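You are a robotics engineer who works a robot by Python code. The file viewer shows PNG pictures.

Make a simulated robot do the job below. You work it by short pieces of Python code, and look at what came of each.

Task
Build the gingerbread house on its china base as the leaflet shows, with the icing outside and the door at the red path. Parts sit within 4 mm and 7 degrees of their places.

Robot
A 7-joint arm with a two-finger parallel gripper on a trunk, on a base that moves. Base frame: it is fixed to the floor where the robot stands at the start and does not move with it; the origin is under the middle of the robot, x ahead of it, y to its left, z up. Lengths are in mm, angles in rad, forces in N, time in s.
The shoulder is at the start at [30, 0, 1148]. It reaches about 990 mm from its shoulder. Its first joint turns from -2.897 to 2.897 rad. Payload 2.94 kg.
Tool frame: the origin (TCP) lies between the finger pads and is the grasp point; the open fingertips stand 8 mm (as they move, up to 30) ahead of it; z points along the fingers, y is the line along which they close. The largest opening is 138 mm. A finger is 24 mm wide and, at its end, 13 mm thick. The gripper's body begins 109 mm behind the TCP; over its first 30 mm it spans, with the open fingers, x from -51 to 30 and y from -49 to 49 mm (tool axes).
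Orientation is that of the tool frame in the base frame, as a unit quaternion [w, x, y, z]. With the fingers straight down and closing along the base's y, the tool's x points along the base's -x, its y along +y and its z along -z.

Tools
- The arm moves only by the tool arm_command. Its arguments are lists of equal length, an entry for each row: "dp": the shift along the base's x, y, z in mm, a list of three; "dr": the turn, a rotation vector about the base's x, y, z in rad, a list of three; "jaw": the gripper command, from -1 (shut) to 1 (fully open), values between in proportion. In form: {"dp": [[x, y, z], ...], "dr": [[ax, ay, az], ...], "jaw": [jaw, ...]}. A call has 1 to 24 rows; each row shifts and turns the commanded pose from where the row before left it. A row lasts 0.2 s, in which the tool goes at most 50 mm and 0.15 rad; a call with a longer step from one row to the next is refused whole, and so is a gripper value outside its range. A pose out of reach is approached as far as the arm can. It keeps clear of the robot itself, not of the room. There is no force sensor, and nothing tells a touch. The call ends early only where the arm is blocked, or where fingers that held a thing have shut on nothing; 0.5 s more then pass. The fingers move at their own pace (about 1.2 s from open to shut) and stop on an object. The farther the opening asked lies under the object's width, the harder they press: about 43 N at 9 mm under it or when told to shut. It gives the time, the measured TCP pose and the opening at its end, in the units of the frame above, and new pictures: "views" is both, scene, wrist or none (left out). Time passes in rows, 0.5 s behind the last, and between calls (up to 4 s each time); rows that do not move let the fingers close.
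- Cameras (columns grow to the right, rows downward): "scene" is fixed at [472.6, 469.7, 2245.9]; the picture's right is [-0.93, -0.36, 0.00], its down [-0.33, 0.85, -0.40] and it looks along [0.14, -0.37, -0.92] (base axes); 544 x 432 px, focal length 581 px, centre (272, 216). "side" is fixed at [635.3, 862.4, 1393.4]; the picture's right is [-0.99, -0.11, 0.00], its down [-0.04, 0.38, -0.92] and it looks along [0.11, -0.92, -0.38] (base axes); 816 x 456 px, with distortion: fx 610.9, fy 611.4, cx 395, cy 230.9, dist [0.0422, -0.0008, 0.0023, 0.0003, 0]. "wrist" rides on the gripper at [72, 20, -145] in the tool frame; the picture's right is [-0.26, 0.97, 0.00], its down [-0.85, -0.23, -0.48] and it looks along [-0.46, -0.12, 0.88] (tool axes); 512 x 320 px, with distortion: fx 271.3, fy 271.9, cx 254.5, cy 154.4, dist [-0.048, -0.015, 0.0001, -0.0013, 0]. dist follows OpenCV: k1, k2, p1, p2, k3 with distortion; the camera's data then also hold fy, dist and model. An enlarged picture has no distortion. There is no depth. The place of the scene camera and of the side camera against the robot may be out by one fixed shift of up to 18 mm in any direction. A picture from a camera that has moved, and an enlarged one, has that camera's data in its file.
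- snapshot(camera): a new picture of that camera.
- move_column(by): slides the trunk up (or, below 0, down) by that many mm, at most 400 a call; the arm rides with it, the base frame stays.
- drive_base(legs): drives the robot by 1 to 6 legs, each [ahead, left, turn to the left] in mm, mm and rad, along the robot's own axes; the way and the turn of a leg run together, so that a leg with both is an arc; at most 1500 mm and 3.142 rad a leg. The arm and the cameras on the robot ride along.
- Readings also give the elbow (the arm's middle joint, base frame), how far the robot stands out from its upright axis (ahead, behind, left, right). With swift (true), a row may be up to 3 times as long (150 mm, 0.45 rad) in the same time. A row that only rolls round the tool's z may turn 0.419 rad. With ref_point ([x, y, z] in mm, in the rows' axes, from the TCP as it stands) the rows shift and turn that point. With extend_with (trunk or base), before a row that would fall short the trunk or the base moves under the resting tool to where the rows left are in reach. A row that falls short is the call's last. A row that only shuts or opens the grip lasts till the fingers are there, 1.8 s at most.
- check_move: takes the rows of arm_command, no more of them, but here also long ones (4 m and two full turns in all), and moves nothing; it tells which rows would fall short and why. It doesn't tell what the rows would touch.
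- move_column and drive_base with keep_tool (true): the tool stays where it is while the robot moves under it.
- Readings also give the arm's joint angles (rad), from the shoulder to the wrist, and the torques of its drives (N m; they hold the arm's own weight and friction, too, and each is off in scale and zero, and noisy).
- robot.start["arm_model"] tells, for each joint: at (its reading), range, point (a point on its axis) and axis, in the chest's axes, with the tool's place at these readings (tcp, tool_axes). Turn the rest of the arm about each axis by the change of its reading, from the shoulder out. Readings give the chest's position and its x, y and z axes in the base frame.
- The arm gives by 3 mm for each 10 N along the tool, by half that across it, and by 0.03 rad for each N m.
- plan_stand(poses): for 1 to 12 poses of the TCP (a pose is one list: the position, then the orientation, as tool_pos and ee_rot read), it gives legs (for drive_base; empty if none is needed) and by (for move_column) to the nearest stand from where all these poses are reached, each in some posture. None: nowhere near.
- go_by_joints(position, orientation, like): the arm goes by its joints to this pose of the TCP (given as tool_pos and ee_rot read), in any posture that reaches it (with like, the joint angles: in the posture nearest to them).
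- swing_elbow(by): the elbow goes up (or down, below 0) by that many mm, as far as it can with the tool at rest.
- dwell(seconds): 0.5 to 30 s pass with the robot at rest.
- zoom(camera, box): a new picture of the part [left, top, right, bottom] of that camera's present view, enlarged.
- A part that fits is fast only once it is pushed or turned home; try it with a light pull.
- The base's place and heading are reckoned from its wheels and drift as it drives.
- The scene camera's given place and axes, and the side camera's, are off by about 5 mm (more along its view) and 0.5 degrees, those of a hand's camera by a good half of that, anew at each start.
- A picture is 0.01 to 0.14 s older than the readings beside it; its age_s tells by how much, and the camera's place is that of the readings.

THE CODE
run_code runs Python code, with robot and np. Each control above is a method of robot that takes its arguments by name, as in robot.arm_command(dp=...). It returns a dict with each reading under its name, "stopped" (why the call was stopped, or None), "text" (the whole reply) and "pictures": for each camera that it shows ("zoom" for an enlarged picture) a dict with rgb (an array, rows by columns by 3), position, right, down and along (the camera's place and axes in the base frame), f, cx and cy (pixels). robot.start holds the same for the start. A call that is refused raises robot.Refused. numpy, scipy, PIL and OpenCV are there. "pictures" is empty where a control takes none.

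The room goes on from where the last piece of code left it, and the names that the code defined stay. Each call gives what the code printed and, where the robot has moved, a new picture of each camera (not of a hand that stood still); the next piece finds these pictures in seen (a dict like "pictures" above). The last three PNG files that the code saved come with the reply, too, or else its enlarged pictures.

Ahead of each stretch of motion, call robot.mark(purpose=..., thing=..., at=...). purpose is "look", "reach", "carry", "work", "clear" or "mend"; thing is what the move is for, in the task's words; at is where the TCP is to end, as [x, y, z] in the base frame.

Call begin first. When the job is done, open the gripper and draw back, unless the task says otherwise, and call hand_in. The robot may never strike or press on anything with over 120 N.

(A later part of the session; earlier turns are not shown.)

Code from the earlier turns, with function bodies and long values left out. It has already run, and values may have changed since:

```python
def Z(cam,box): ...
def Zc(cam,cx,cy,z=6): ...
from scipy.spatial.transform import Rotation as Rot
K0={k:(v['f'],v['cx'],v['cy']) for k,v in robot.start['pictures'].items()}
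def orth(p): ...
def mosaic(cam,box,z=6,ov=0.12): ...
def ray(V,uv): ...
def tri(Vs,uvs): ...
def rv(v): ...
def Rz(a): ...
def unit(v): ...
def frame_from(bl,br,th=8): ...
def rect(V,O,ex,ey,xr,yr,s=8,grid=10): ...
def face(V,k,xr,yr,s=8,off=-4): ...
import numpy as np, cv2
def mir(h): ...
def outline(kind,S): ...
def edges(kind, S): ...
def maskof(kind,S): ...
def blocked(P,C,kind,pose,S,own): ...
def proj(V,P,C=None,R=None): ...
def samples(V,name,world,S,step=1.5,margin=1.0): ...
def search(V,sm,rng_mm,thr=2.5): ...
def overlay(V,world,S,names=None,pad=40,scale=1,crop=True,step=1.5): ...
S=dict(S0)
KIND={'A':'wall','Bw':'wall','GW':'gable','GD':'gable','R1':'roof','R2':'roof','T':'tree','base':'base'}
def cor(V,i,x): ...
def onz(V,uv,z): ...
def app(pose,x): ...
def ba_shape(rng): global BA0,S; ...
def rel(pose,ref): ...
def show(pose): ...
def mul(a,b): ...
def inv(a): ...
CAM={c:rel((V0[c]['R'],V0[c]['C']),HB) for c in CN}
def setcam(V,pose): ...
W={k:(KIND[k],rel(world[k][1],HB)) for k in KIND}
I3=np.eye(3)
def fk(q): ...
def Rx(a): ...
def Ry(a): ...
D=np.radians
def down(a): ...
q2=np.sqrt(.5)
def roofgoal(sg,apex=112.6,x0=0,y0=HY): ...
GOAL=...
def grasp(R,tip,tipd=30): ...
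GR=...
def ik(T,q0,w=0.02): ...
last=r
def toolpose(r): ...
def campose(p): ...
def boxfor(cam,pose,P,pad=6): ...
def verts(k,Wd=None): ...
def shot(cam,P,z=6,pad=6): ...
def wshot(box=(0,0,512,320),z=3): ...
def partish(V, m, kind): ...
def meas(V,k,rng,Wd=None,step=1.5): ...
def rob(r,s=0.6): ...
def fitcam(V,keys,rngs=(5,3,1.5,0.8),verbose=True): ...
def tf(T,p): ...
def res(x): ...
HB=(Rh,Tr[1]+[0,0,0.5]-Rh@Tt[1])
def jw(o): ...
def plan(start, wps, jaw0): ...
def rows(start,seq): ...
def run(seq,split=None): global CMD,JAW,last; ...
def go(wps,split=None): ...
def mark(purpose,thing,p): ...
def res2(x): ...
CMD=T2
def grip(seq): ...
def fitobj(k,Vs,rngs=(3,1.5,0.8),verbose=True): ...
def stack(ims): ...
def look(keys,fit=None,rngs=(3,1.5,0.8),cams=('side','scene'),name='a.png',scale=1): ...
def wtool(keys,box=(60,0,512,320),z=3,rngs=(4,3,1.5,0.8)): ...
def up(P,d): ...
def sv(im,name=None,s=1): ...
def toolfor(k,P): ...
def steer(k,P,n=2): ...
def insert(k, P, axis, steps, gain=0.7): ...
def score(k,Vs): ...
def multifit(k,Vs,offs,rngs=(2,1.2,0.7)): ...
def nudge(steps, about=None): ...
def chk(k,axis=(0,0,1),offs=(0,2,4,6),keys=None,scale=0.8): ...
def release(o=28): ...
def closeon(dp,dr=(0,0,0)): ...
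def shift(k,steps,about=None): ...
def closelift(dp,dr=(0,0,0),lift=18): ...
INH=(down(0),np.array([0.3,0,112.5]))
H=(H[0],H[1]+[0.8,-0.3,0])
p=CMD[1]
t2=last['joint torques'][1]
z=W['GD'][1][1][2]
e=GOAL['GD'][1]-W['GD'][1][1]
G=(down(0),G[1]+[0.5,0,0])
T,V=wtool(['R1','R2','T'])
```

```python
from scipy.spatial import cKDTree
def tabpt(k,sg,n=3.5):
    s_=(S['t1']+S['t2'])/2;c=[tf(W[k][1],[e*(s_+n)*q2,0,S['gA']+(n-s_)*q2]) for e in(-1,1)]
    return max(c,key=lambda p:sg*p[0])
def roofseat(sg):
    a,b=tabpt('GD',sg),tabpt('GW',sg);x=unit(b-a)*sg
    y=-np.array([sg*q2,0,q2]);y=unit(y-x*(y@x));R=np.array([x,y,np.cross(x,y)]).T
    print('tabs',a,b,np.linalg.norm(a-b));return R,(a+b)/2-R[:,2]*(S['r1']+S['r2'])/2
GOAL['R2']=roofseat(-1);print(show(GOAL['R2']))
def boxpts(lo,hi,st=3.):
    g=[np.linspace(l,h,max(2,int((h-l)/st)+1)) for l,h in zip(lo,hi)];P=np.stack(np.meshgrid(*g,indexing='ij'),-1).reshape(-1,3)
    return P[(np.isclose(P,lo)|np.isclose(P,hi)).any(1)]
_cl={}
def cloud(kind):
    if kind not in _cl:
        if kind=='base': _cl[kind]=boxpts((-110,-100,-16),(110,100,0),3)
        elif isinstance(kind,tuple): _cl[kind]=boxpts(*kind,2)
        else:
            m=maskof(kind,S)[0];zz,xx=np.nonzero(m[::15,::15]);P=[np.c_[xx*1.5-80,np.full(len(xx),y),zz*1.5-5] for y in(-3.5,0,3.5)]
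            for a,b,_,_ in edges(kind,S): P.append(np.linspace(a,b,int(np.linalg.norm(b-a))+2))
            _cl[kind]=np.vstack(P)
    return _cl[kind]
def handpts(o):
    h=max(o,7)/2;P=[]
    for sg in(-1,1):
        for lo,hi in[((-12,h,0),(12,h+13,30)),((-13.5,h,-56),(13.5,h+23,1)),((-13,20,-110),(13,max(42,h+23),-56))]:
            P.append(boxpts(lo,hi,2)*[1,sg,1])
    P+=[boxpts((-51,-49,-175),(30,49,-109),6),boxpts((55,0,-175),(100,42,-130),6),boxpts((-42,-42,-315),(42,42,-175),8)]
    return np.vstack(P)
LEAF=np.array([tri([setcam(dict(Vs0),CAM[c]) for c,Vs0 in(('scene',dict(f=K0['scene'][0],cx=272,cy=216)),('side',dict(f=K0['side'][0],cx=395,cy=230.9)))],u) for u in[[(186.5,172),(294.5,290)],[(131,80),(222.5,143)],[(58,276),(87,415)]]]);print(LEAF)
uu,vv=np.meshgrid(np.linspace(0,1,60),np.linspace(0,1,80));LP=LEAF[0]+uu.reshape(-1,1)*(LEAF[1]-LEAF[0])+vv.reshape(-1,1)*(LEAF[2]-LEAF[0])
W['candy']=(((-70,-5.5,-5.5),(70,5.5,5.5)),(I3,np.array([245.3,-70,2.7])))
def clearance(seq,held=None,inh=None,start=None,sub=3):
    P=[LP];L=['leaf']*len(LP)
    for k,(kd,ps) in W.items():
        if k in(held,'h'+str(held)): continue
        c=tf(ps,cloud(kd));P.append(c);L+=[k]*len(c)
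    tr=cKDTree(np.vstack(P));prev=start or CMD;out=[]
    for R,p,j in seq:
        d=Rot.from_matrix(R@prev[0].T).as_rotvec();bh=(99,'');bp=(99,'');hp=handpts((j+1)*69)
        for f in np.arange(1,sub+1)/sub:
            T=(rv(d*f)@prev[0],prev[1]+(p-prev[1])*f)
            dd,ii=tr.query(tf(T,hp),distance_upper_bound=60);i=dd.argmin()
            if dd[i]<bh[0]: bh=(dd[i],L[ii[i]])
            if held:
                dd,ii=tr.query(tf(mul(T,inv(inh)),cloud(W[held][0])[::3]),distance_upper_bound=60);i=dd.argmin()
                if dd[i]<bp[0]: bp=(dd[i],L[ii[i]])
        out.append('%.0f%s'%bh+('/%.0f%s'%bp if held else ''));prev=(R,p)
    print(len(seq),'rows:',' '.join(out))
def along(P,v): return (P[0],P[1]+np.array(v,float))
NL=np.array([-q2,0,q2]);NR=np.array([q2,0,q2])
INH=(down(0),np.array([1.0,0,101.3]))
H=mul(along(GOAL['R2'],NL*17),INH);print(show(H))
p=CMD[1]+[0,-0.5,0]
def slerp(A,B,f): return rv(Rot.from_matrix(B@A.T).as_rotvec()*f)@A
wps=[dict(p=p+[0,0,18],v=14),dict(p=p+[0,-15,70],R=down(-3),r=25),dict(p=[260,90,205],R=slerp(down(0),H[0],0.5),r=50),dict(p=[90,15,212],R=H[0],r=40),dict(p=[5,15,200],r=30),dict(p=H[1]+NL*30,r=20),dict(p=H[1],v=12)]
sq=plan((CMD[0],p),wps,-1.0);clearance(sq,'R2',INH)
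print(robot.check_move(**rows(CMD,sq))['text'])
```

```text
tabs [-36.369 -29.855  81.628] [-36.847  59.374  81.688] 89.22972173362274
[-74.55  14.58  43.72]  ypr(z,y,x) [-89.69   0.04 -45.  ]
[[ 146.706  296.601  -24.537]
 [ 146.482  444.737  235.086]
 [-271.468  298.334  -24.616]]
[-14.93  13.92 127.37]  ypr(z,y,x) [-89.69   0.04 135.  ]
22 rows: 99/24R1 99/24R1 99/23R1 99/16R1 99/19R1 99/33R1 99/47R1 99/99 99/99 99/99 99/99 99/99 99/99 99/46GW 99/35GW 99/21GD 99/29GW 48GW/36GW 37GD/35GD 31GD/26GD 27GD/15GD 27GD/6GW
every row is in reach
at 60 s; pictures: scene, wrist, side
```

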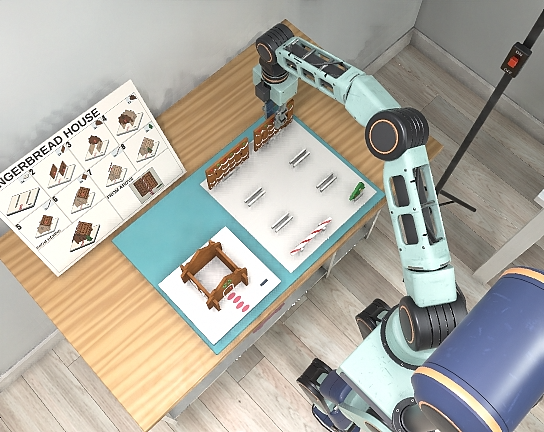

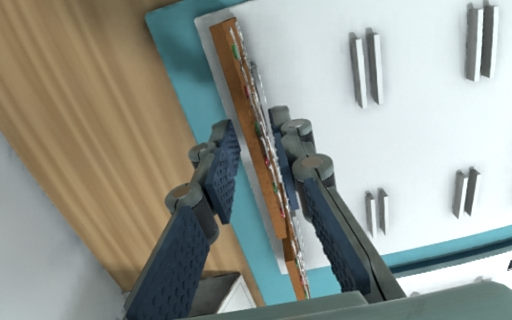

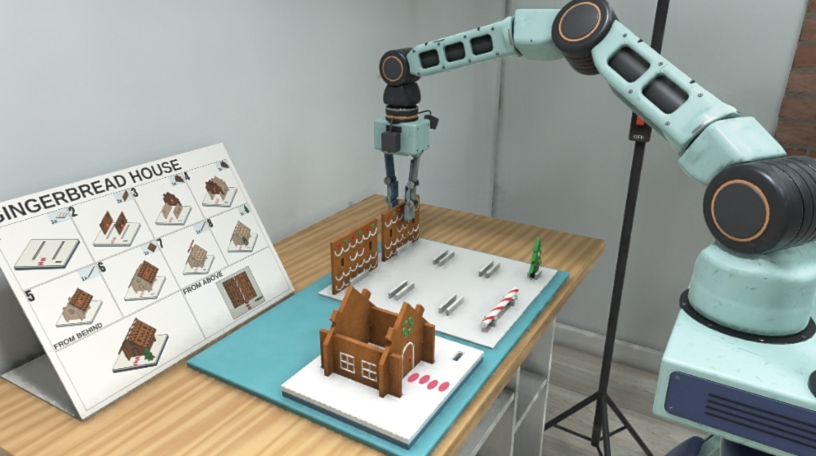

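```python
closelift((0,-0.5,0))
mark('carry','first roof panel',mul(GOAL['R2'],INH)[1])
wps[-1]['p']=H[1]+NL*3
go(wps)
W['R2']=('roof',along(GOAL['R2'],NL*20))
Vs=chk('R2',NL,(-4,-2,0,2),scale=1)
def err(k):
    R,t=rel(W[k][1],GOAL[k]);hs=tf((R,t),[[-45,3.5,53.65],[45,3.5,53.65]])-[[-45,3.5,53.65],[45,3.5,53.65]]
    print('holes off (along, -normal, upslope):',hs.round(2).tolist(),'rot deg (x,y,z)',np.degrees(Rot.from_matrix(R).as_rotvec()).round(2));return hs
err('R2')
```

```text
2 rows; stopped None opening 6.9 q [ 0.595  1.004  0.668  1.011 -0.571  1.293 -1.583] tq [ -0.25 -27.79   3.64  -8.77   0.02  -0.1    0.  ]
  cmd  [387.84 209.65  89.16]  ypr(z,y,x) [  0.   0. 180.]
  read [387.   209.84  90.2 ]  ypr(z,y,x) [  0.02   0.28 179.77] chest [248.9, 125.3, 1149.2]
21 rows; stopped None opening 6.9 q [ 0.614  0.578  0.84   2.039  0.599  0.675 -0.354] tq [ -0.8  -16.47   3.78  -7.58   0.67   0.53   0.06]
  cmd  [-17.05  13.92 129.49]  ypr(z,y,x) [-89.69   0.04 135.  ]
  read [-19.12  14.14 132.02]  ypr(z,y,x) [-89.8    0.21 134.96] chest [249.0, 125.3, 1148.7]
R2 [-88.85  17.32  57.9 ]  ypr(z,y,x) [-89.78   0.07 -44.82] [side n=846 med=0.37 in=0.79] [scene n=825 med=0.13 in=0.88]
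holes off (along, -normal, upslope): [[-2.75, -20.27, -0.01], [-2.75, -20.33, -0.14]] rot deg (x,y,z) [ 0.18  0.08 -0.04]
at 66 s; pictures: scene, wrist, side, v026.png
```

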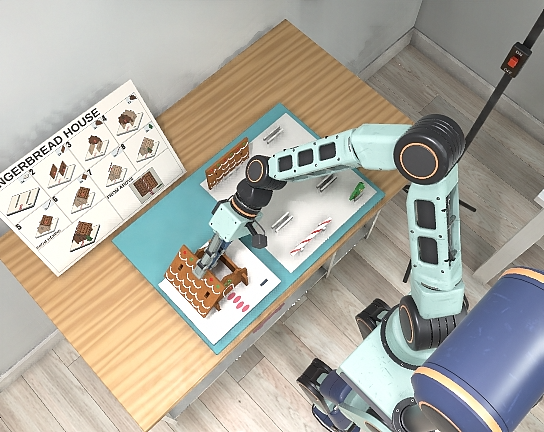

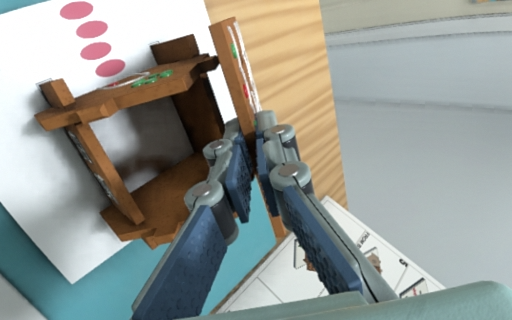

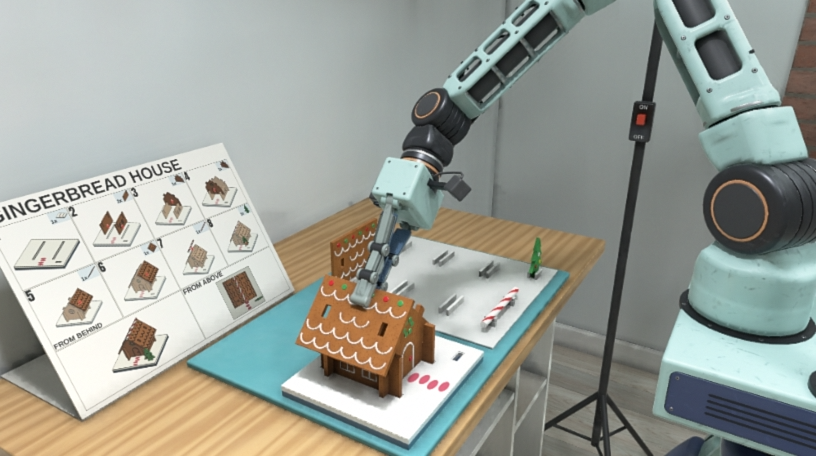

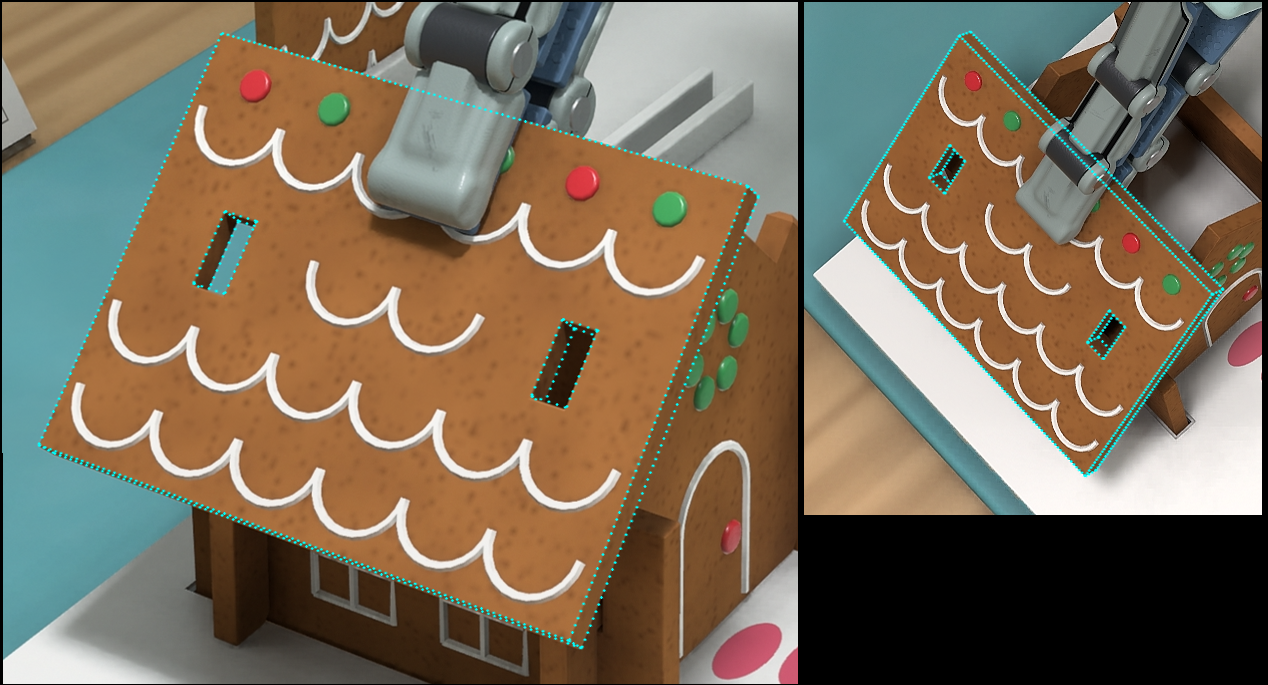

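```python
def rmove(k,steps):
    # steps in the seat's own axes (along, into the house, upslope)
    shift(k,[tuple(GOAL[k][0]@np.array(s_[:3],float))+tuple(GOAL[k][0]@np.array(s_[3:] or (0,0,0),float)) for s_ in steps],tf(W[k][1],[0,3.5,53.65]))
rmove('R2',[(2.7,5,0.1),(0,2.6,0)])
Vs=chk('R2',NL,(0,),scale=0.5);hs=err('R2')
```

```text
2 rows; stopped None opening 6.9 q [ 0.632  0.583  0.84   2.053  0.599  0.67  -0.375] tq [ -0.29 -15.65   4.05  -7.49   0.72   0.72   0.01]
  cmd  [-11.59  11.25 124.19]  ypr(z,y,x) [-89.69   0.04 135.  ]
  read [-12.68  12.78 125.72]  ypr(z,y,x) [-89.8    0.21 134.96] chest [249.0, 125.1, 1148.7]
R2 [-82.27  14.32  52.61]  ypr(z,y,x) [-89.82   0.04 -44.84] [side n=842 med=0.33 in=0.77] [scene n=803 med=0.13 in=0.90]
holes off (along, -normal, upslope): [[0.31, -11.84, 0.9], [0.31, -11.97, 0.76]] rot deg (x,y,z) [ 0.16  0.09 -0.09]
at 67 s; pictures: scene, wrist, side, v027.png
```

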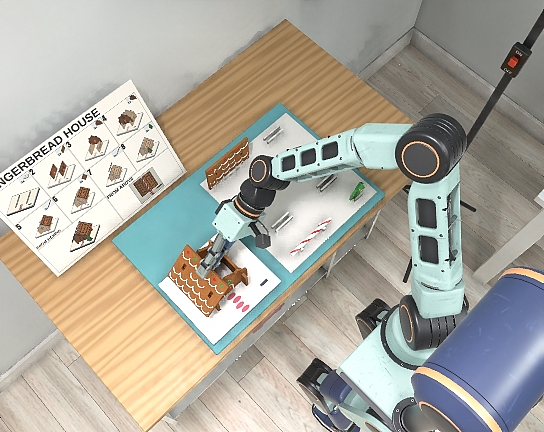

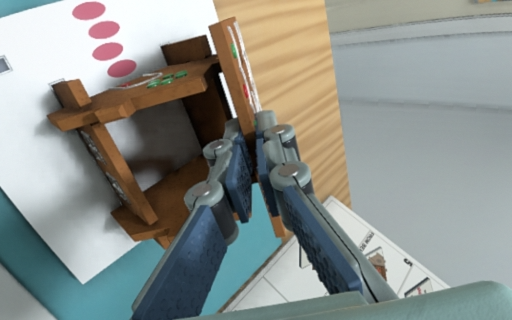

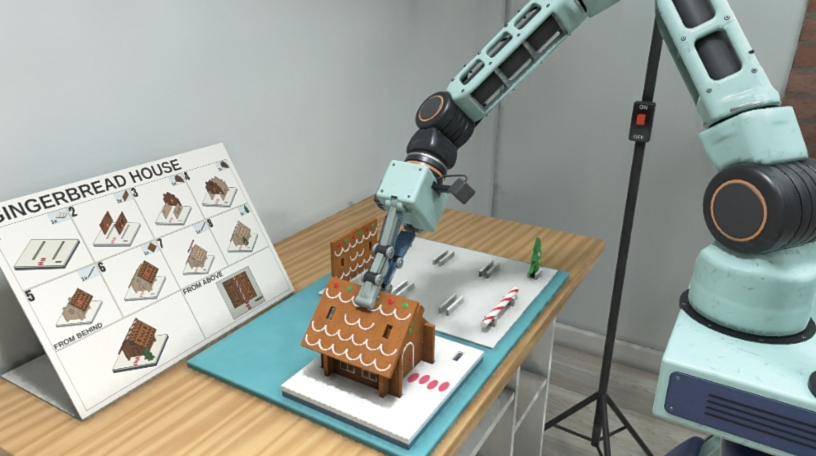

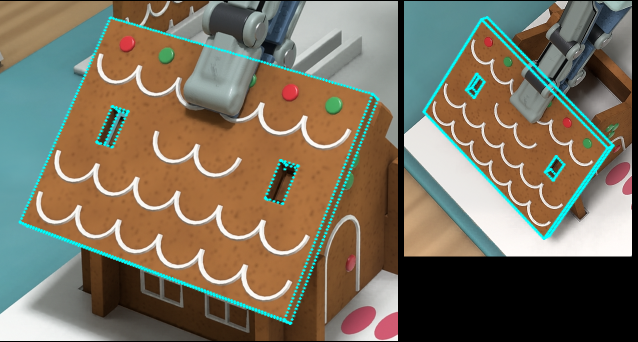

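```python
rmove('R2',[(-0.3,0.6,-0.7),(0,2.6,0)])
Vs=chk('R2',NL,(0,2),keys=['R2','GD'],scale=0.8);hs=err('R2')
```

```text
2 rows; stopped None opening 6.9 q [ 0.637  0.586  0.84   2.059  0.6    0.665 -0.384] tq [ -0.69 -16.     4.13  -7.15   0.72   0.74   0.07]
  cmd  [ -9.83  11.56 121.43]  ypr(z,y,x) [-89.69   0.04 135.  ]
  read [-10.31   9.25 123.12]  ypr(z,y,x) [-89.9    0.17 134.97] chest [249.0, 125.1, 1148.7]
R2 [-80.77  13.    50.3 ]  ypr(z,y,x) [-89.81   0.07 -44.91] [side n=799 med=0.25 in=0.74] [scene n=781 med=0.12 in=0.93]
GD [ -0.25 -29.88   0.45]  ypr(z,y,x) [-0.09  0.17  0.99] [side n=115 med=0.37 in=0.77] [scene n=270 med=0.21 in=0.77]
holes off (along, -normal, upslope): [[1.65, -9.1, 0.33], [1.65, -9.2, 0.16]] rot deg (x,y,z) [ 0.09  0.11 -0.06]
at 67 s; pictures: scene, wrist, side, v028.png
```

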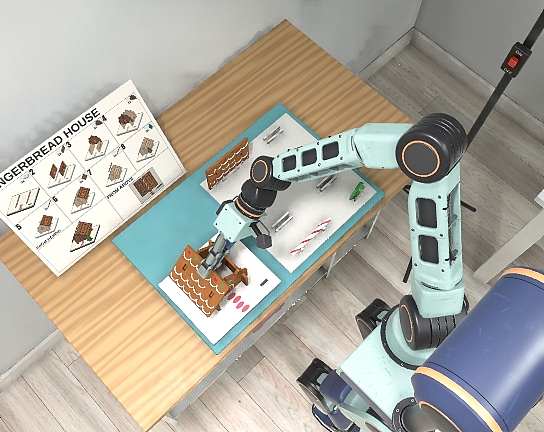

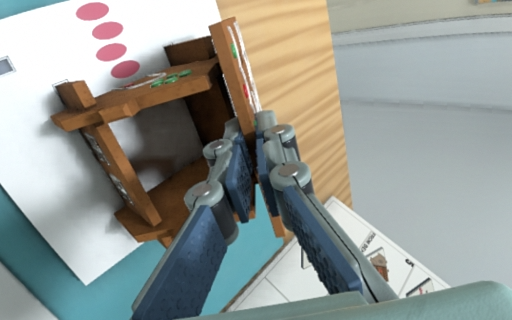

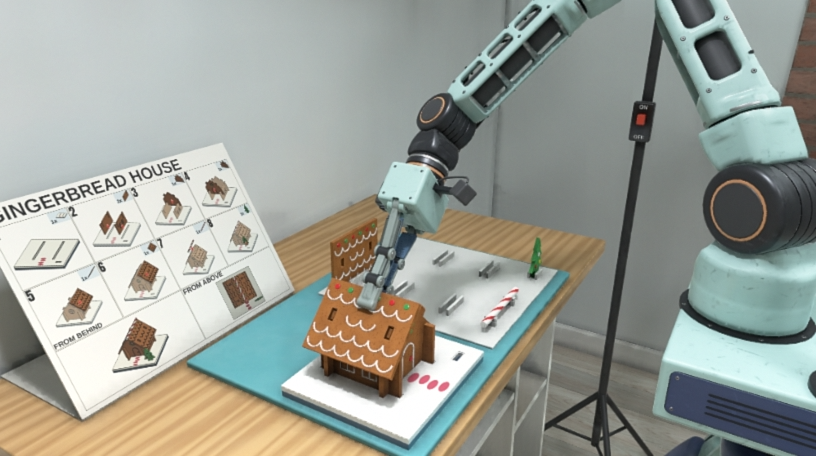

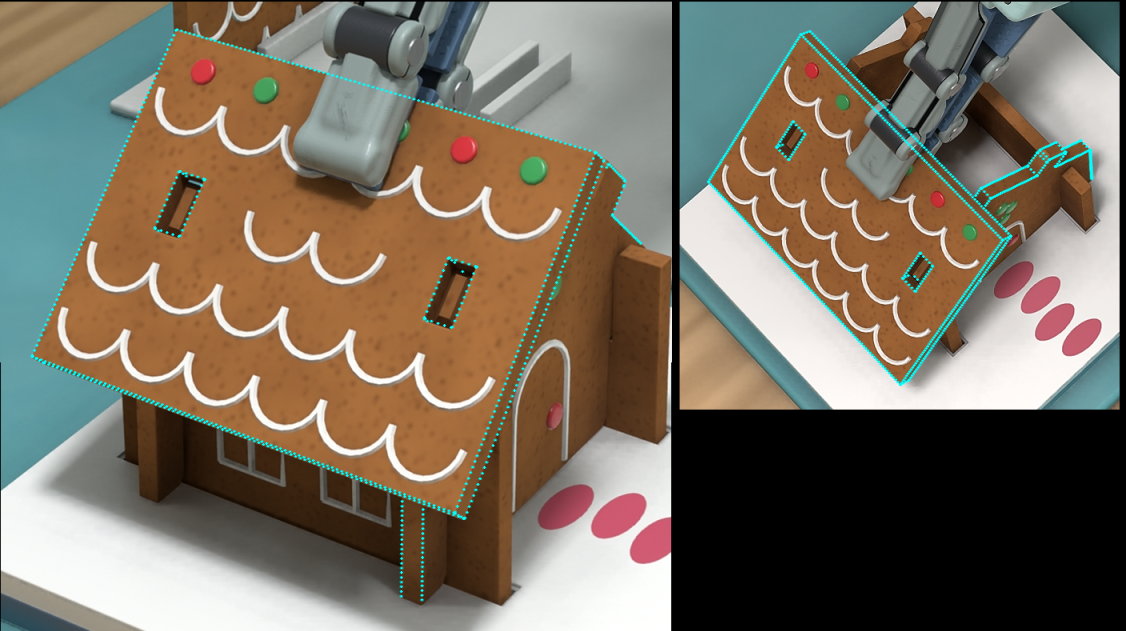

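```python
rmove('R2',[(-1.3,2.5,-0.2),(-0.3,3.5,-0.2),(0,2.9,0)])
Vs=chk('R2',NL,(0,2,4),keys=['R2','GD'],scale=0.8);hs=err('R2')
```

```text
3 rows; stopped None opening 6.9 q [ 0.641  0.606  0.829  2.054  0.592  0.665 -0.396] tq [ -0.52 -16.19   3.89  -7.09   0.63   0.6    0.03]
  cmd  [ -3.83  13.2  114.85]  ypr(z,y,x) [-89.69   0.04 135.  ]
  read [ -4.81  12.84 116.92]  ypr(z,y,x) [-89.89   0.15 134.86] chest [249.0, 125.1, 1148.7]
R2 [-75.04  15.38  43.7 ]  ypr(z,y,x) [-89.8    0.03 -44.99] [side n=676 med=0.24 in=0.75] [scene n=672 med=0.16 in=0.95]
GD [ -0.06 -29.61   0.19]  ypr(z,y,x) [-0.04  0.13  0.18] [side n=155 med=0.39 in=0.72] [scene n=303 med=0.32 in=0.81]
holes off (along, -normal, upslope): [[-0.73, -0.28, -0.31], [-0.73, -0.4, -0.42]] rot deg (x,y,z) [ 0.01  0.07 -0.08]
at 68 s; pictures: scene, wrist, side, v029.png
```

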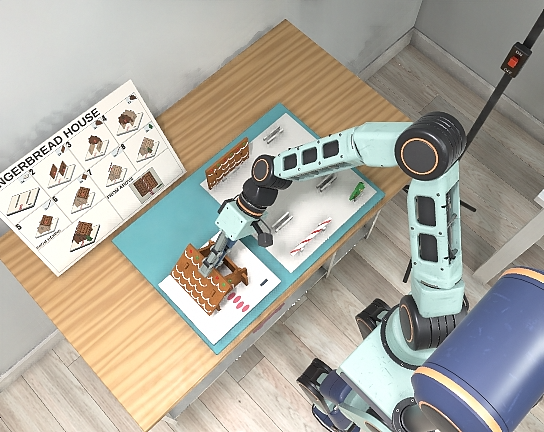

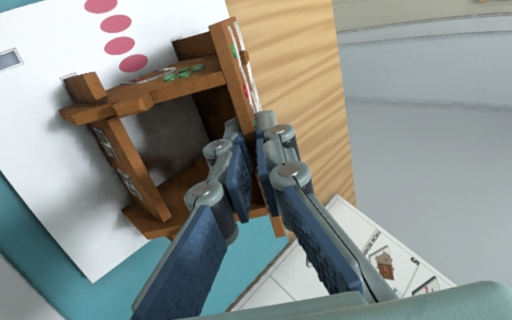

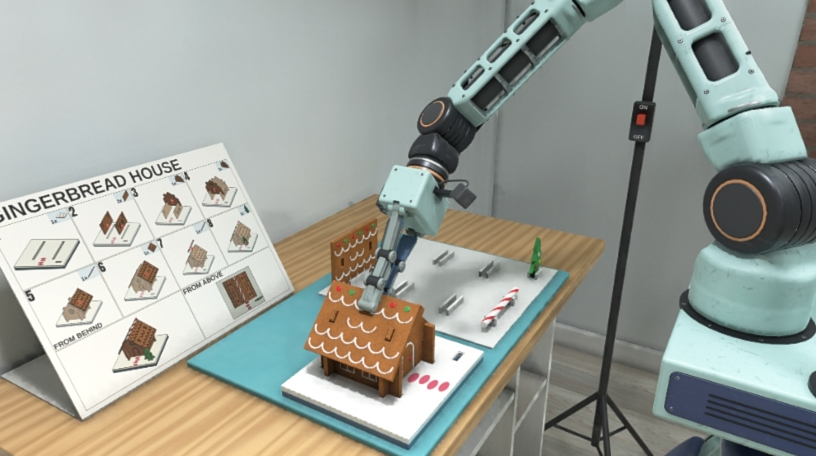

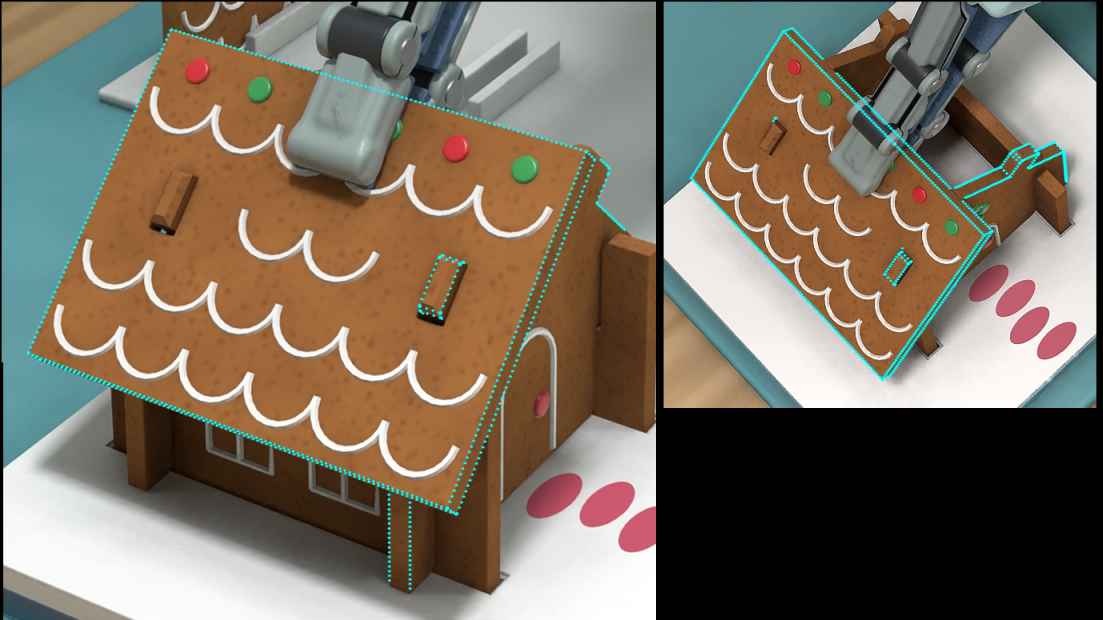

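```python
GOAL['R1']=roofseat(1)
for th_ in(55,60,65):
    GR['R1']=grasp(Ry(D(-th_))@down(0),(-52-12*np.cos(D(th_)),0,66))
    G=mul(W['R1'][1],GR['R1']);Hh=mul(along(GOAL['R1'],NR*20),GR['R1']);Pl=mul(GOAL['R1'],GR['R1'])
    sq=[(CMD[0],CMD[1]-CMD[0][:,2]*45,0),(G[0],G[1]+[-30,0,30],0),G+(0,),(G[0],G[1]+[0,0,50],0),(slerp(G[0],Hh[0],.5),np.array([140,50,150.]),0),(Hh[0],Hh[1]+NR*40,0),Hh+(0,),Pl+(0,),(Pl[0],Pl[1]-Pl[0][:,2]*35,0)]
    print(th_,show(G),show(Pl));print(robot.check_move(**rows(CMD,sq))['text'])
GR['R1']=grasp(Ry(D(-60))@down(0),(-58,0,66));G=mul(W['R1'][1],GR['R1'])
wps=[dict(p=CMD[1]-CMD[0][:,2]*34,v=22),dict(p=CMD[1]-CMD[0][:,2]*60,r=20),dict(p=G[1]+[-42,0,45],R=G[0],r=20),dict(p=G[1]+[-22,0,20]),dict(p=G[1],v=16,o=24)]
sq=plan(CMD,wps,jw(26));clearance(sq)
sv(np.zeros((8,8,3),np.uint8))
```

```text
tabs [ 36.368 -29.888  81.399] [35.637 59.553 81.661] 89.4442469889265
55 [139.77 210.18  70.4 ]  ypr(z,y,x) [  -0.07  -55.   -179.94] [ 15.79 -68.85 102.18]  ypr(z,y,x) [135.84 -35.51 119.69]
every row is in reach
60 [139.25 210.18  68.2 ]  ypr(z,y,x) [  -0.08  -60.   -179.93] [ 17.35 -69.36 100.62]  ypr(z,y,x) [141.34 -37.87 116.4 ]
would fall short: row 6 (row 6: joint 4 at its end (1 is at the shoulder); short by 3.0 mm and 0.017 rad; another posture of the arm reaches the last pose; with extend_with the robot looks for a place from which the rows are in reach)
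65 [138.97 210.18  65.88]  ypr(z,y,x) [  -0.1   -65.   -179.92] [ 19.   -69.62  98.98]  ypr(z,y,x) [147.18 -39.95 112.73]
would fall short: row 2, 6 (row 2: joint 6 at its end (1 is at the shoulder); short by 47.0 mm and 0.489 rad; another posture of the arm reaches the last pose; with extend_with the robot looks for a place from which the rows are in reach)
22 rows: 9R2 9R2 13R2 27R2 24GW 24GW 23GW 23GW 25GW 27GW 30GW 38GW 49GW 57A 49R1 38R1 34R1 32R1 20R1 10R1 9R1 8R1
at 68 s; pictures: scene, wrist, side, v030.png
```

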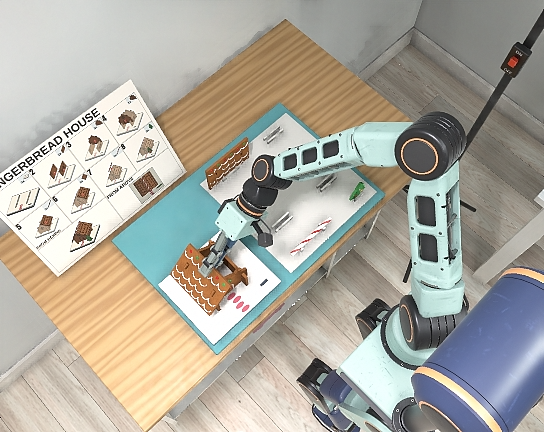

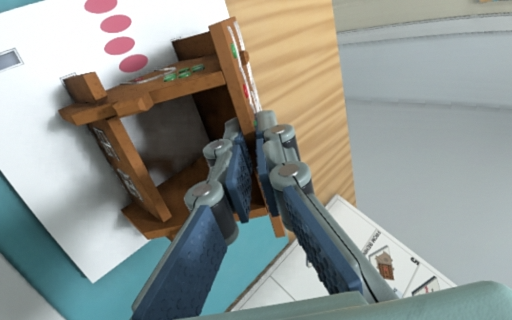

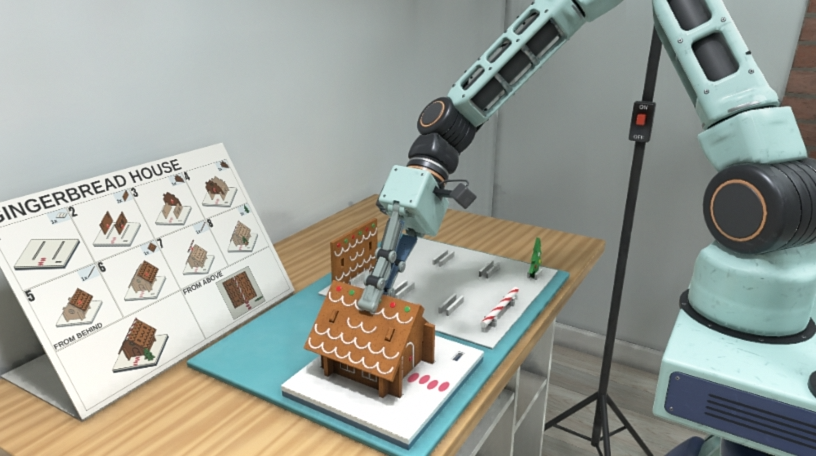

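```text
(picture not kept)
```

```python
def chestH(): 
    return rel((np.array(last['chest axes']).T,np.array(last['chest position'])),HB)
print(show(mul(chestH(),fk(np.array(last['joint angles']))[0])))
def jac(q):
    (R,p),_=fk(q);J=np.zeros((6,7))
    for i in range(7):
        d=np.zeros(7);d[i]=1e-5;(R2,p2),_=fk(q+d);J[:,i]=np.r_[(p2-p)/1000,Rot.from_matrix(R2@R.T).as_rotvec()]/1e-5
    return J,R,p
def simq(q,start,seq,sub=3):
    ch=chestH();out=[];prev=start;q=np.array(q,float)
    for R,p,_ in seq:
        for f in np.arange(1,sub+1)/sub:
            T=rel((slerp(prev[0],R,f),prev[1]+(p-prev[1])*f),ch)
            for it in range(2):
                J,R1_,p1=jac(q);q=q+np.linalg.pinv(J)@np.r_[(T[1]-p1)/1000,Rot.from_matrix(T[0]@R1_.T).as_rotvec()]
        out.append(q.copy());prev=(R,p)
    return np.array(out)
def armclear(q):
    pts=tf(chestH(),fk(q)[1]);L=np.vstack([np.linspace(pts[1],pts[3],20),np.linspace(pts[3],pts[5],20)])
    P=np.vstack([LP]+[tf(W[k][1],cloud(W[k][0])[::10]) for k in KIND]);return cKDTree(P).query(L)[0].min(),pts[3]
TH=55
GR['R1']=grasp(Ry(D(-TH))@down(0),(-52-12*np.cos(D(TH)),0,66));G=mul(W['R1'][1],GR['R1']);G=(Ry(D(-TH))@down(0),G[1])
wps=[dict(p=CMD[1]-CMD[0][:,2]*34,v=22),dict(p=CMD[1]-CMD[0][:,2]*60+[0,0,15],r=20),dict(p=G[1]+[-42,0,55],R=G[0],r=20),dict(p=G[1]+[-22,0,20]),dict(p=G[1],v=16,o=24)]
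sq=plan(CMD,wps,jw(26));clearance(sq)
Q=simq(last['joint angles'],CMD,sq)
for q in Q[::3].tolist()+[Q[-1]]: c=armclear(np.array(q));print(np.round(q,2),round(c[0]),c[1].round(0))
Hh=mul(along(GOAL['R1'],NR*20),GR['R1']);p=G[1]
wps2=[dict(p=p+[0,0,18],v=14),dict(p=p+[0,-10,55],r=20),dict(p=[130,40,150],R=slerp(G[0],Hh[0],0.5),r=50),dict(p=Hh[1]+NR*45,R=Hh[0],r=20),dict(p=Hh[1]+NR*12),dict(p=Hh[1],v=12)]
sq2=plan(G,wps2,-1.0)+[mul(GOAL['R1'],GR['R1'])+(-1,)];clearance(sq2,'R1',GR['R1'],G)
Q2=simq(Q[-1],G,sq2)
for q in Q2[::3].tolist()+[Q2[-1]]: c=armclear(np.array(q));print(np.round(q,2),round(c[0]),c[1].round(0))
sv(np.zeros((8,8,3),np.uint8))
```

```text
[ -5.65  13.01 117.54]  ypr(z,y,x) [-89.93   0.09 134.84]
22 rows: 9R2 9R2 14R2 35R2 37GW 36GW 34R2 34R2 34R2 37R2 41GW 46GW 54GW 99 53R1 44R1 40R1 37R1 19R1 10R1 9R1 8R1
[ 0.66  0.59  0.83  2.05  0.58  0.7  -0.4 ] 278 [ 319. -220.  547.]
[ 0.65  0.51  0.78  1.89  0.44  0.96 -0.3 ] 328 [ 305. -237.  563.]
[ 0.34  0.67  0.65  1.49  0.05  1.29 -0.18] 321 [ 267. -171.  525.]
[ 0.07  0.87  0.56  1.09 -0.26  1.63 -0.26] 296 [ 206. -115.  470.]
[-0.17  1.08  0.46  0.71 -0.57  1.89 -0.52] 258 [131. -86. 403.]
[-0.36  1.27  0.32  0.43 -0.86  1.98 -0.88] 218 [ 70. -83. 338.]
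[-0.4   1.27  0.23  0.62 -1.03  1.81 -1.  ] 178 [ 58. -88. 335.]
[-0.35  1.25  0.22  0.76 -1.03  1.71 -0.92] 152 [ 76. -82. 341.]
[-0.35  1.25  0.22  0.76 -1.03  1.71 -0.92] 152 [ 76. -82. 341.]
19 rows: 99/99 99/99 99/99 49R2/99 42R2/99 32R2/99 18R2/99 16R2/99 14R2/99 12R2/99 11R2/99 21R2/99 37R2/99 39R2/99 43GD/57GD 24GD/34GW 12R2/18GW 8GD/9GD 4GD/0GD
[-0.35  1.24  0.22  0.77 -1.03  1.71 -0.93] 159 [ 77. -83. 347.]
[-0.35  1.01  0.24  1.13 -1.06  1.66 -0.91] 190 [  85. -111.  425.]
[-0.41  0.76  0.28  1.7  -1.21  1.52 -0.89] 168 [  87. -166.  500.]
[-0.49  0.59  0.35  2.11 -1.35  1.46 -0.92] 170 [  88. -215.  542.]
[-0.57  0.49  0.44  2.37 -1.45  1.42 -1.02] 225 [  86. -253.  564.]
[-0.66  0.47  0.53  2.49 -1.51  1.4  -1.11] 276 [  74. -270.  567.]
[-0.72  0.63  0.51  2.39 -1.52  1.45 -1.06] 271 [  37. -245.  535.]
[-0.72  0.63  0.51  2.39 -1.52  1.45 -1.06] 271 [  37. -245.  535.]
at 68 s; pictures: v031.png
```

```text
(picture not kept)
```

```python
wps=[dict(p=CMD[1]-CMD[0][:,2]*34,v=22),dict(p=CMD[1]-CMD[0][:,2]*60+[0,0,10],r=20),dict(p=G[1]+[-4,0,75],R=Ry(D(-32))@down(0),r=15),dict(p=G[1]+[-8,0,18],R=G[0],v=22),dict(p=G[1],v=14,o=24)]
sq=plan(CMD,wps,jw(26));clearance(sq)
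Q=simq(last['joint angles'],CMD,sq);print(Q.min(0),Q.max(0),Q[-1],min(armclear(q)[0] for q in Q))
c=robot.check_move(**rows(CMD,sq))['text'];print(c)
if c.startswith('every row') and len(sq)<=24:
    mark('clear','first roof panel',CMD[1]);run(release(26))
    mark('reach','second roof panel',G[1]);go(wps)
    Vs=look(['R2','GD','GW'],rngs=(2,1.2,0.7),scale=0.7)
    T,V=wtool(['R1'],box=(130,0,400,320),z=4);print('in hand',show(rel(T,W['R1'][1])),'want',show(GR['R1']));sv(overlay(V,W,S,['R1'],crop=False,scale=0.6))
```

```text
22 rows: 9R2 9R2 14R2 35R2 37GW 38GW 42GW 45GW 50GW 52GW 59GW 99 55R1 42R1 34R1 32R1 26R1 14R1 9R1 9R1 9R1 8R1
[-0.339  0.502  0.268  0.745 -1.071  0.698 -0.993] [ 0.746  1.258  0.834  2.049  0.584  1.745 -0.3  ] [-0.332  1.258  0.268  0.762 -1.071  1.72  -0.912] 151.51737389022534
every row is in reach
1 rows; stopped None opening 26.0 q [ 0.642  0.606  0.829  2.056  0.592  0.665 -0.398] tq [ -0.57 -16.64   3.85  -6.8    0.67   0.63   0.04]
  cmd  [ -3.83  13.2  114.85]  ypr(z,y,x) [-89.69   0.04 135.  ]
  read [ -3.44  12.25 117.02]  ypr(z,y,x) [-89.89   0.15 134.86] chest [248.9, 125.2, 1148.7]
22 rows; stopped None opening 22.9 q [-0.344  1.251  0.237  0.764 -1.037  1.707 -0.916] tq [ -0.19 -31.37   1.02  -8.78  -0.82   1.08   0.02]
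  cmd  [139.77 210.18  70.4 ]  ypr(z,y,x) [  0. -55. 180.]
  read [140.29 210.18  69.11]  ypr(z,y,x) [  -0.2   -54.55 -179.79] chest [249.0, 125.2, 1148.7]
R2 [-75.04  15.34  43.74]  ypr(z,y,x) [-89.81   0.01 -45.09] [side n=704 med=0.21 in=0.76] [scene n=718 med=0.17 in=0.95]
GD [ -0.07 -29.65   0.21]  ypr(z,y,x) [-0.05  0.14  0.23] [side n=155 med=0.40 in=0.77] [scene n=303 med=0.33 in=0.80]
GW [-0.58 60.59 -0.28]  ypr(z,y,x) [-179.91   -0.45   -0.43] [side n=128 med=0.22 in=0.95] [scene n=320 med=0.33 in=0.85]
cam fit n=373 med=0.24 inl=0.86
tool [141.12 210.98  68.65]  ypr(z,y,x) [  0.03 -54.55 179.83]
in hand [-82.11   0.8   81.45]  ypr(z,y,x) [  0.1  -54.56 179.77] want [-83.46   0.    83.21]  ypr(z,y,x) [  0. -55. 180.]
at 74 s; pictures: scene, wrist, side, v032.png, v033.png
```

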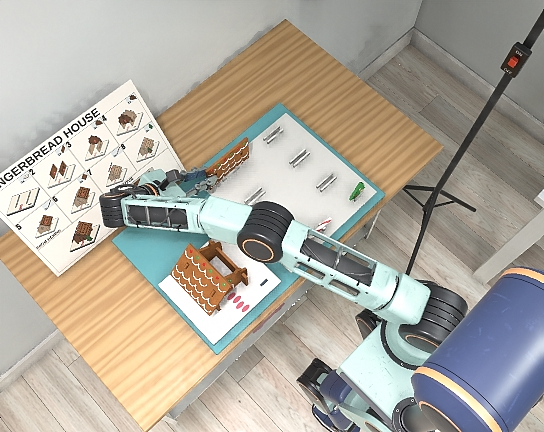

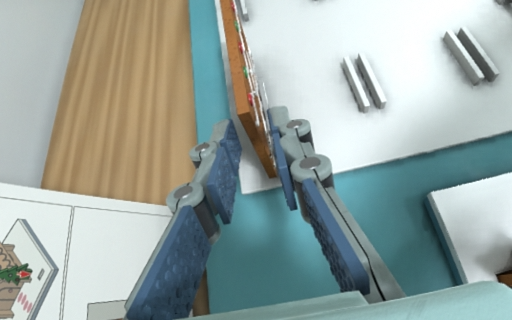

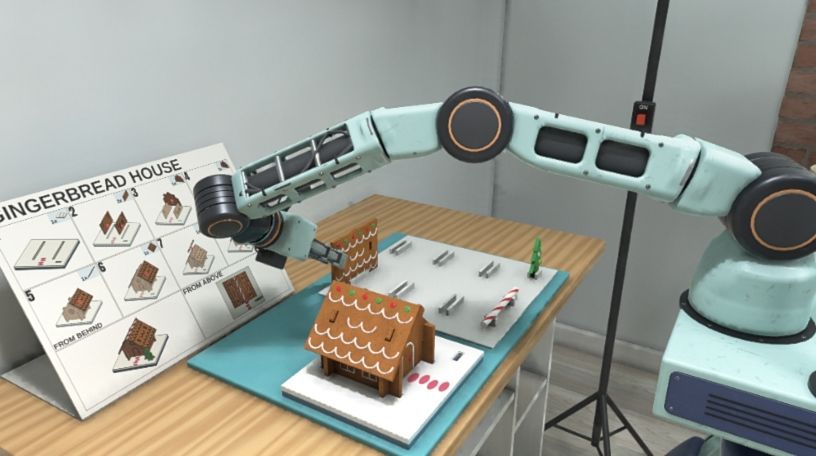

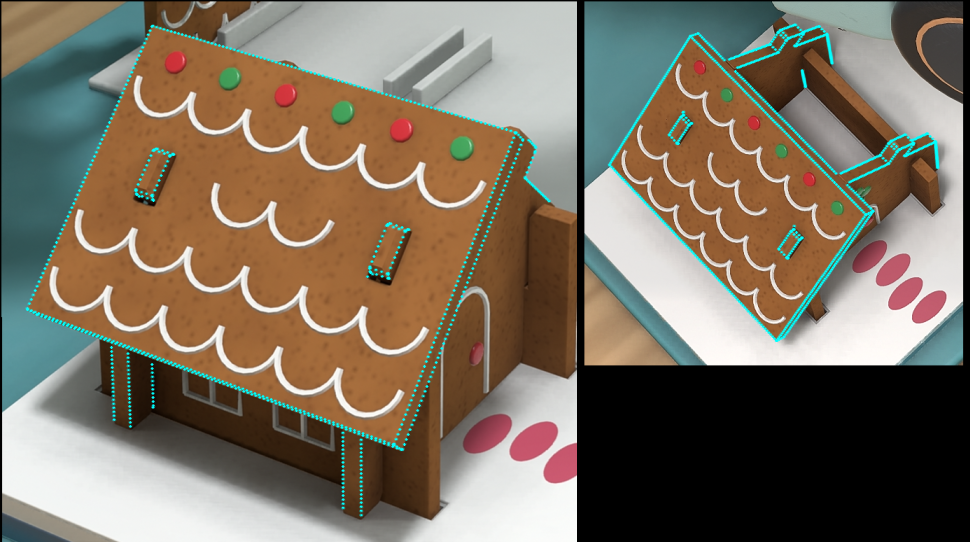

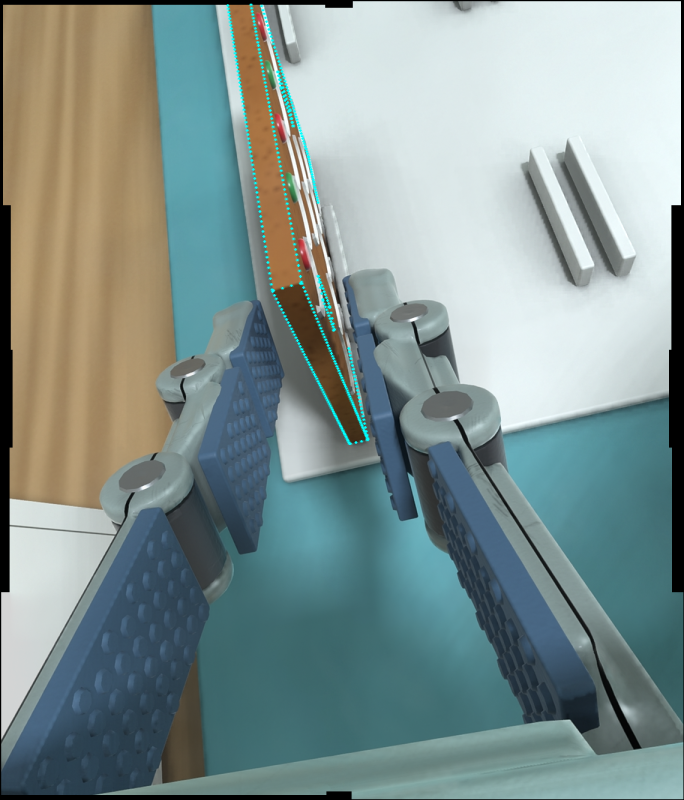

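```python
Vs=look(['R1'],fit=[],name=None)
def drawhand(V,T,o,s=2.5):
    im=cv2.resize(V['rgb'],None,fx=s,fy=s,interpolation=cv2.INTER_CUBIC)
    for sg in(1,-1):
        pad=np.array([(12,0,-4),(12,0,30),(-12,0,30),(-12,0,-4)])+[0,sg*o/2,0]
        cv2.polylines(im,[(proj(V,tf(T,pad))*s).round().astype(np.int32)],True,(0,255,255) if sg>0 else (255,255,0),1,cv2.LINE_AA)
        for kx in(13,-13):
            for kz,ky in((-7.3,14),(-47.2,14.9)): cv2.circle(im,tuple((proj(V,tf(T,[kx,sg*(o/2+ky),kz]))*s).round().astype(int).tolist()),2,(255,0,255),-1)
    c=(proj(V,tf(T,[0,0,0]))*s).astype(int);return im[max(c[1]-330,0):c[1]+330,max(c[0]-350,0):c[0]+350]
sv(stack([drawhand(V_,T,23) for V_ in Vs]))
```

```text
at 74 s; pictures: v034.png
```

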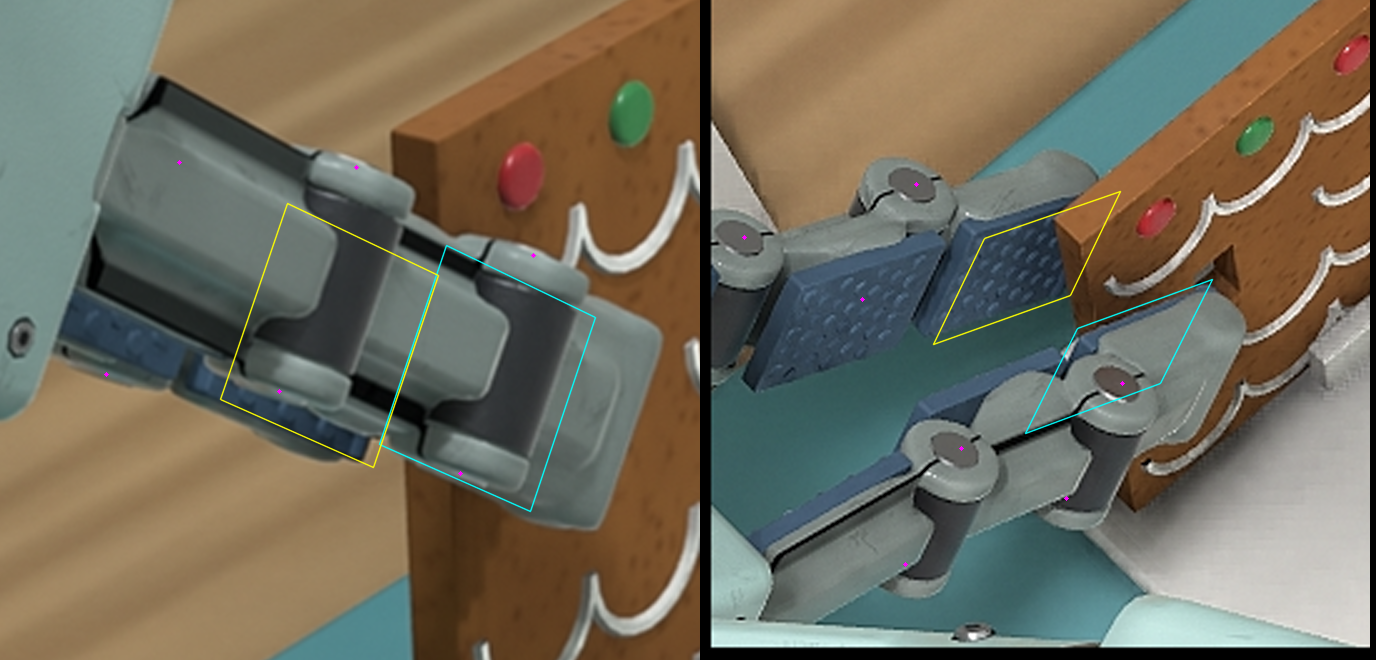

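```python
closelift((-0.3,-0.7,0))
INH=(Ry(D(-55))@down(0),np.array([-83.2,0,81.8]))
mark('carry','second roof panel',mul(GOAL['R1'],INH)[1])
shift('R1',[(0,0,7),(0,0,9)])
Vs=chk('R1',offs=(-4,-2,0),scale=0.8)
```

```text
2 rows; stopped None opening 6.9 q [-0.344  1.25   0.237  0.77  -1.035  1.707 -0.913] tq [ -0.51 -31.09   0.85  -9.37  -0.89   1.19   0.01]
  cmd  [139.47 209.48  70.4 ]  ypr(z,y,x) [  0. -55. 180.]
  read [137.81 209.6   70.51]  ypr(z,y,x) [  -0.27  -54.52 -179.86] chest [249.0, 125.2, 1148.7]
2 rows; stopped None opening 6.9 q [-0.326  1.225  0.284  0.771 -1.073  1.737 -0.925] tq [ -0.97 -32.14   0.85  -8.89  -0.98   1.39   0.  ]
  cmd  [139.47 209.48  86.4 ]  ypr(z,y,x) [  0. -55. 180.]
  read [139.2  208.47  86.91]  ypr(z,y,x) [  -0.11  -54.59 -179.84] chest [247.0, 124.8, 1147.9]
R1 [222.77 210.77   4.38]  ypr(z,y,x) [0.04 0.15 0.16] [side n=710 med=0.17 in=0.98] [scene n=663 med=0.08 in=0.98]
at 76 s; pictures: scene, wrist, side, v035.png
```

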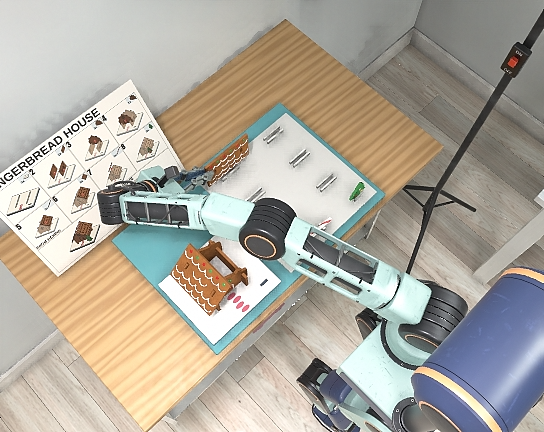

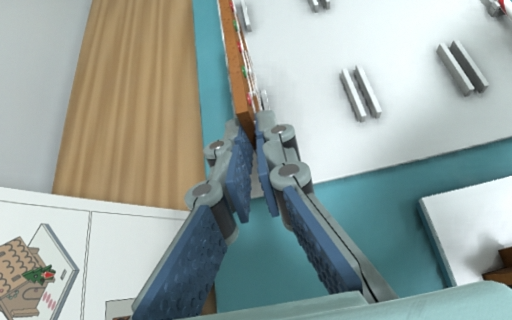

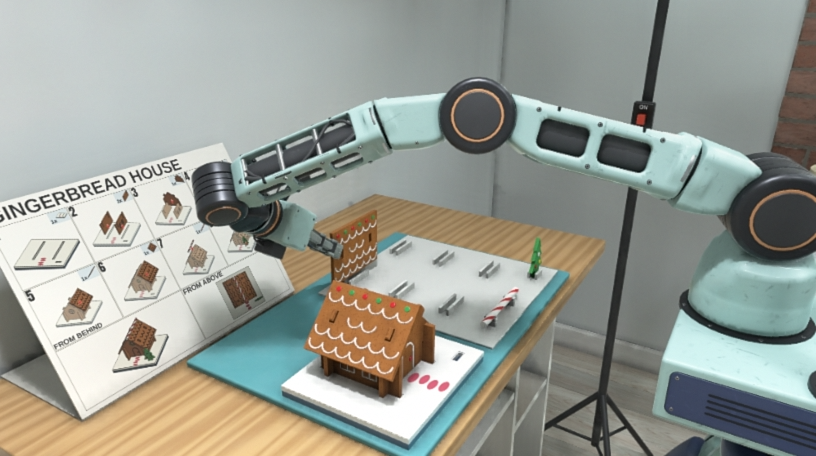

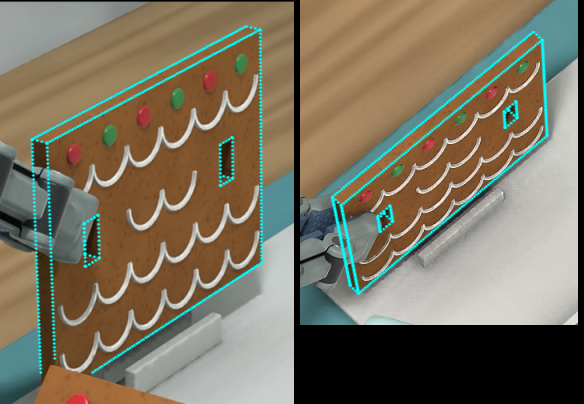

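```python
for k in('GW','GD'):
    e=Rot.from_matrix(W[k][1][0]).as_euler('ZYX');e[1]=0;t=W[k][1][1].copy();t[2]=0.33
    W[k]=('gable',(Rot.from_euler('ZYX',e).as_matrix(),t))
GOAL['R1']=roofseat(1)
Hh=mul(along(GOAL['R1'],NR*20),INH);p=CMD[1]
wps2=[dict(p=p+[5,-15,40],r=20),dict(p=[165,35,160],R=slerp(CMD[0],Hh[0],0.55),r=50,v=34),dict(p=Hh[1]+[45,0,30],R=Hh[0],r=20,v=34),dict(p=Hh[1]+NR*12),dict(p=Hh[1],v=12)]
sq2=plan(CMD,wps2,-1.0);clearance(sq2,'R1',INH)
Q=simq(last['joint angles'],CMD,sq2);print(Q.min(0),Q.max(0),min(armclear(q)[0] for q in Q))
c=robot.check_move(**rows(CMD,sq2))['text'];print(c)
sv(np.zeros((8,8,3),np.uint8))
```

```text
tabs [ 36.167 -30.02   81.616] [35.659 60.042 81.615] 90.06320150074511
17 rows: 99/99 99/99 52R2/99 50R2/99 42R2/99 33R2/99 33R2/99 35R2/99 35R2/99 35R2/99 45R2/99 54R2/99 53R2/99 49GD/99 23GD/34GW 12GD/18GW 8GD/9GW
[-0.633  0.414  0.282  0.794 -1.54   1.381 -1.117] [-0.309  1.204  0.587  2.548 -1.065  1.742 -0.885] 154.11985188193208
every row is in reach
at 76 s; pictures: scene, wrist, side, v036.png
```

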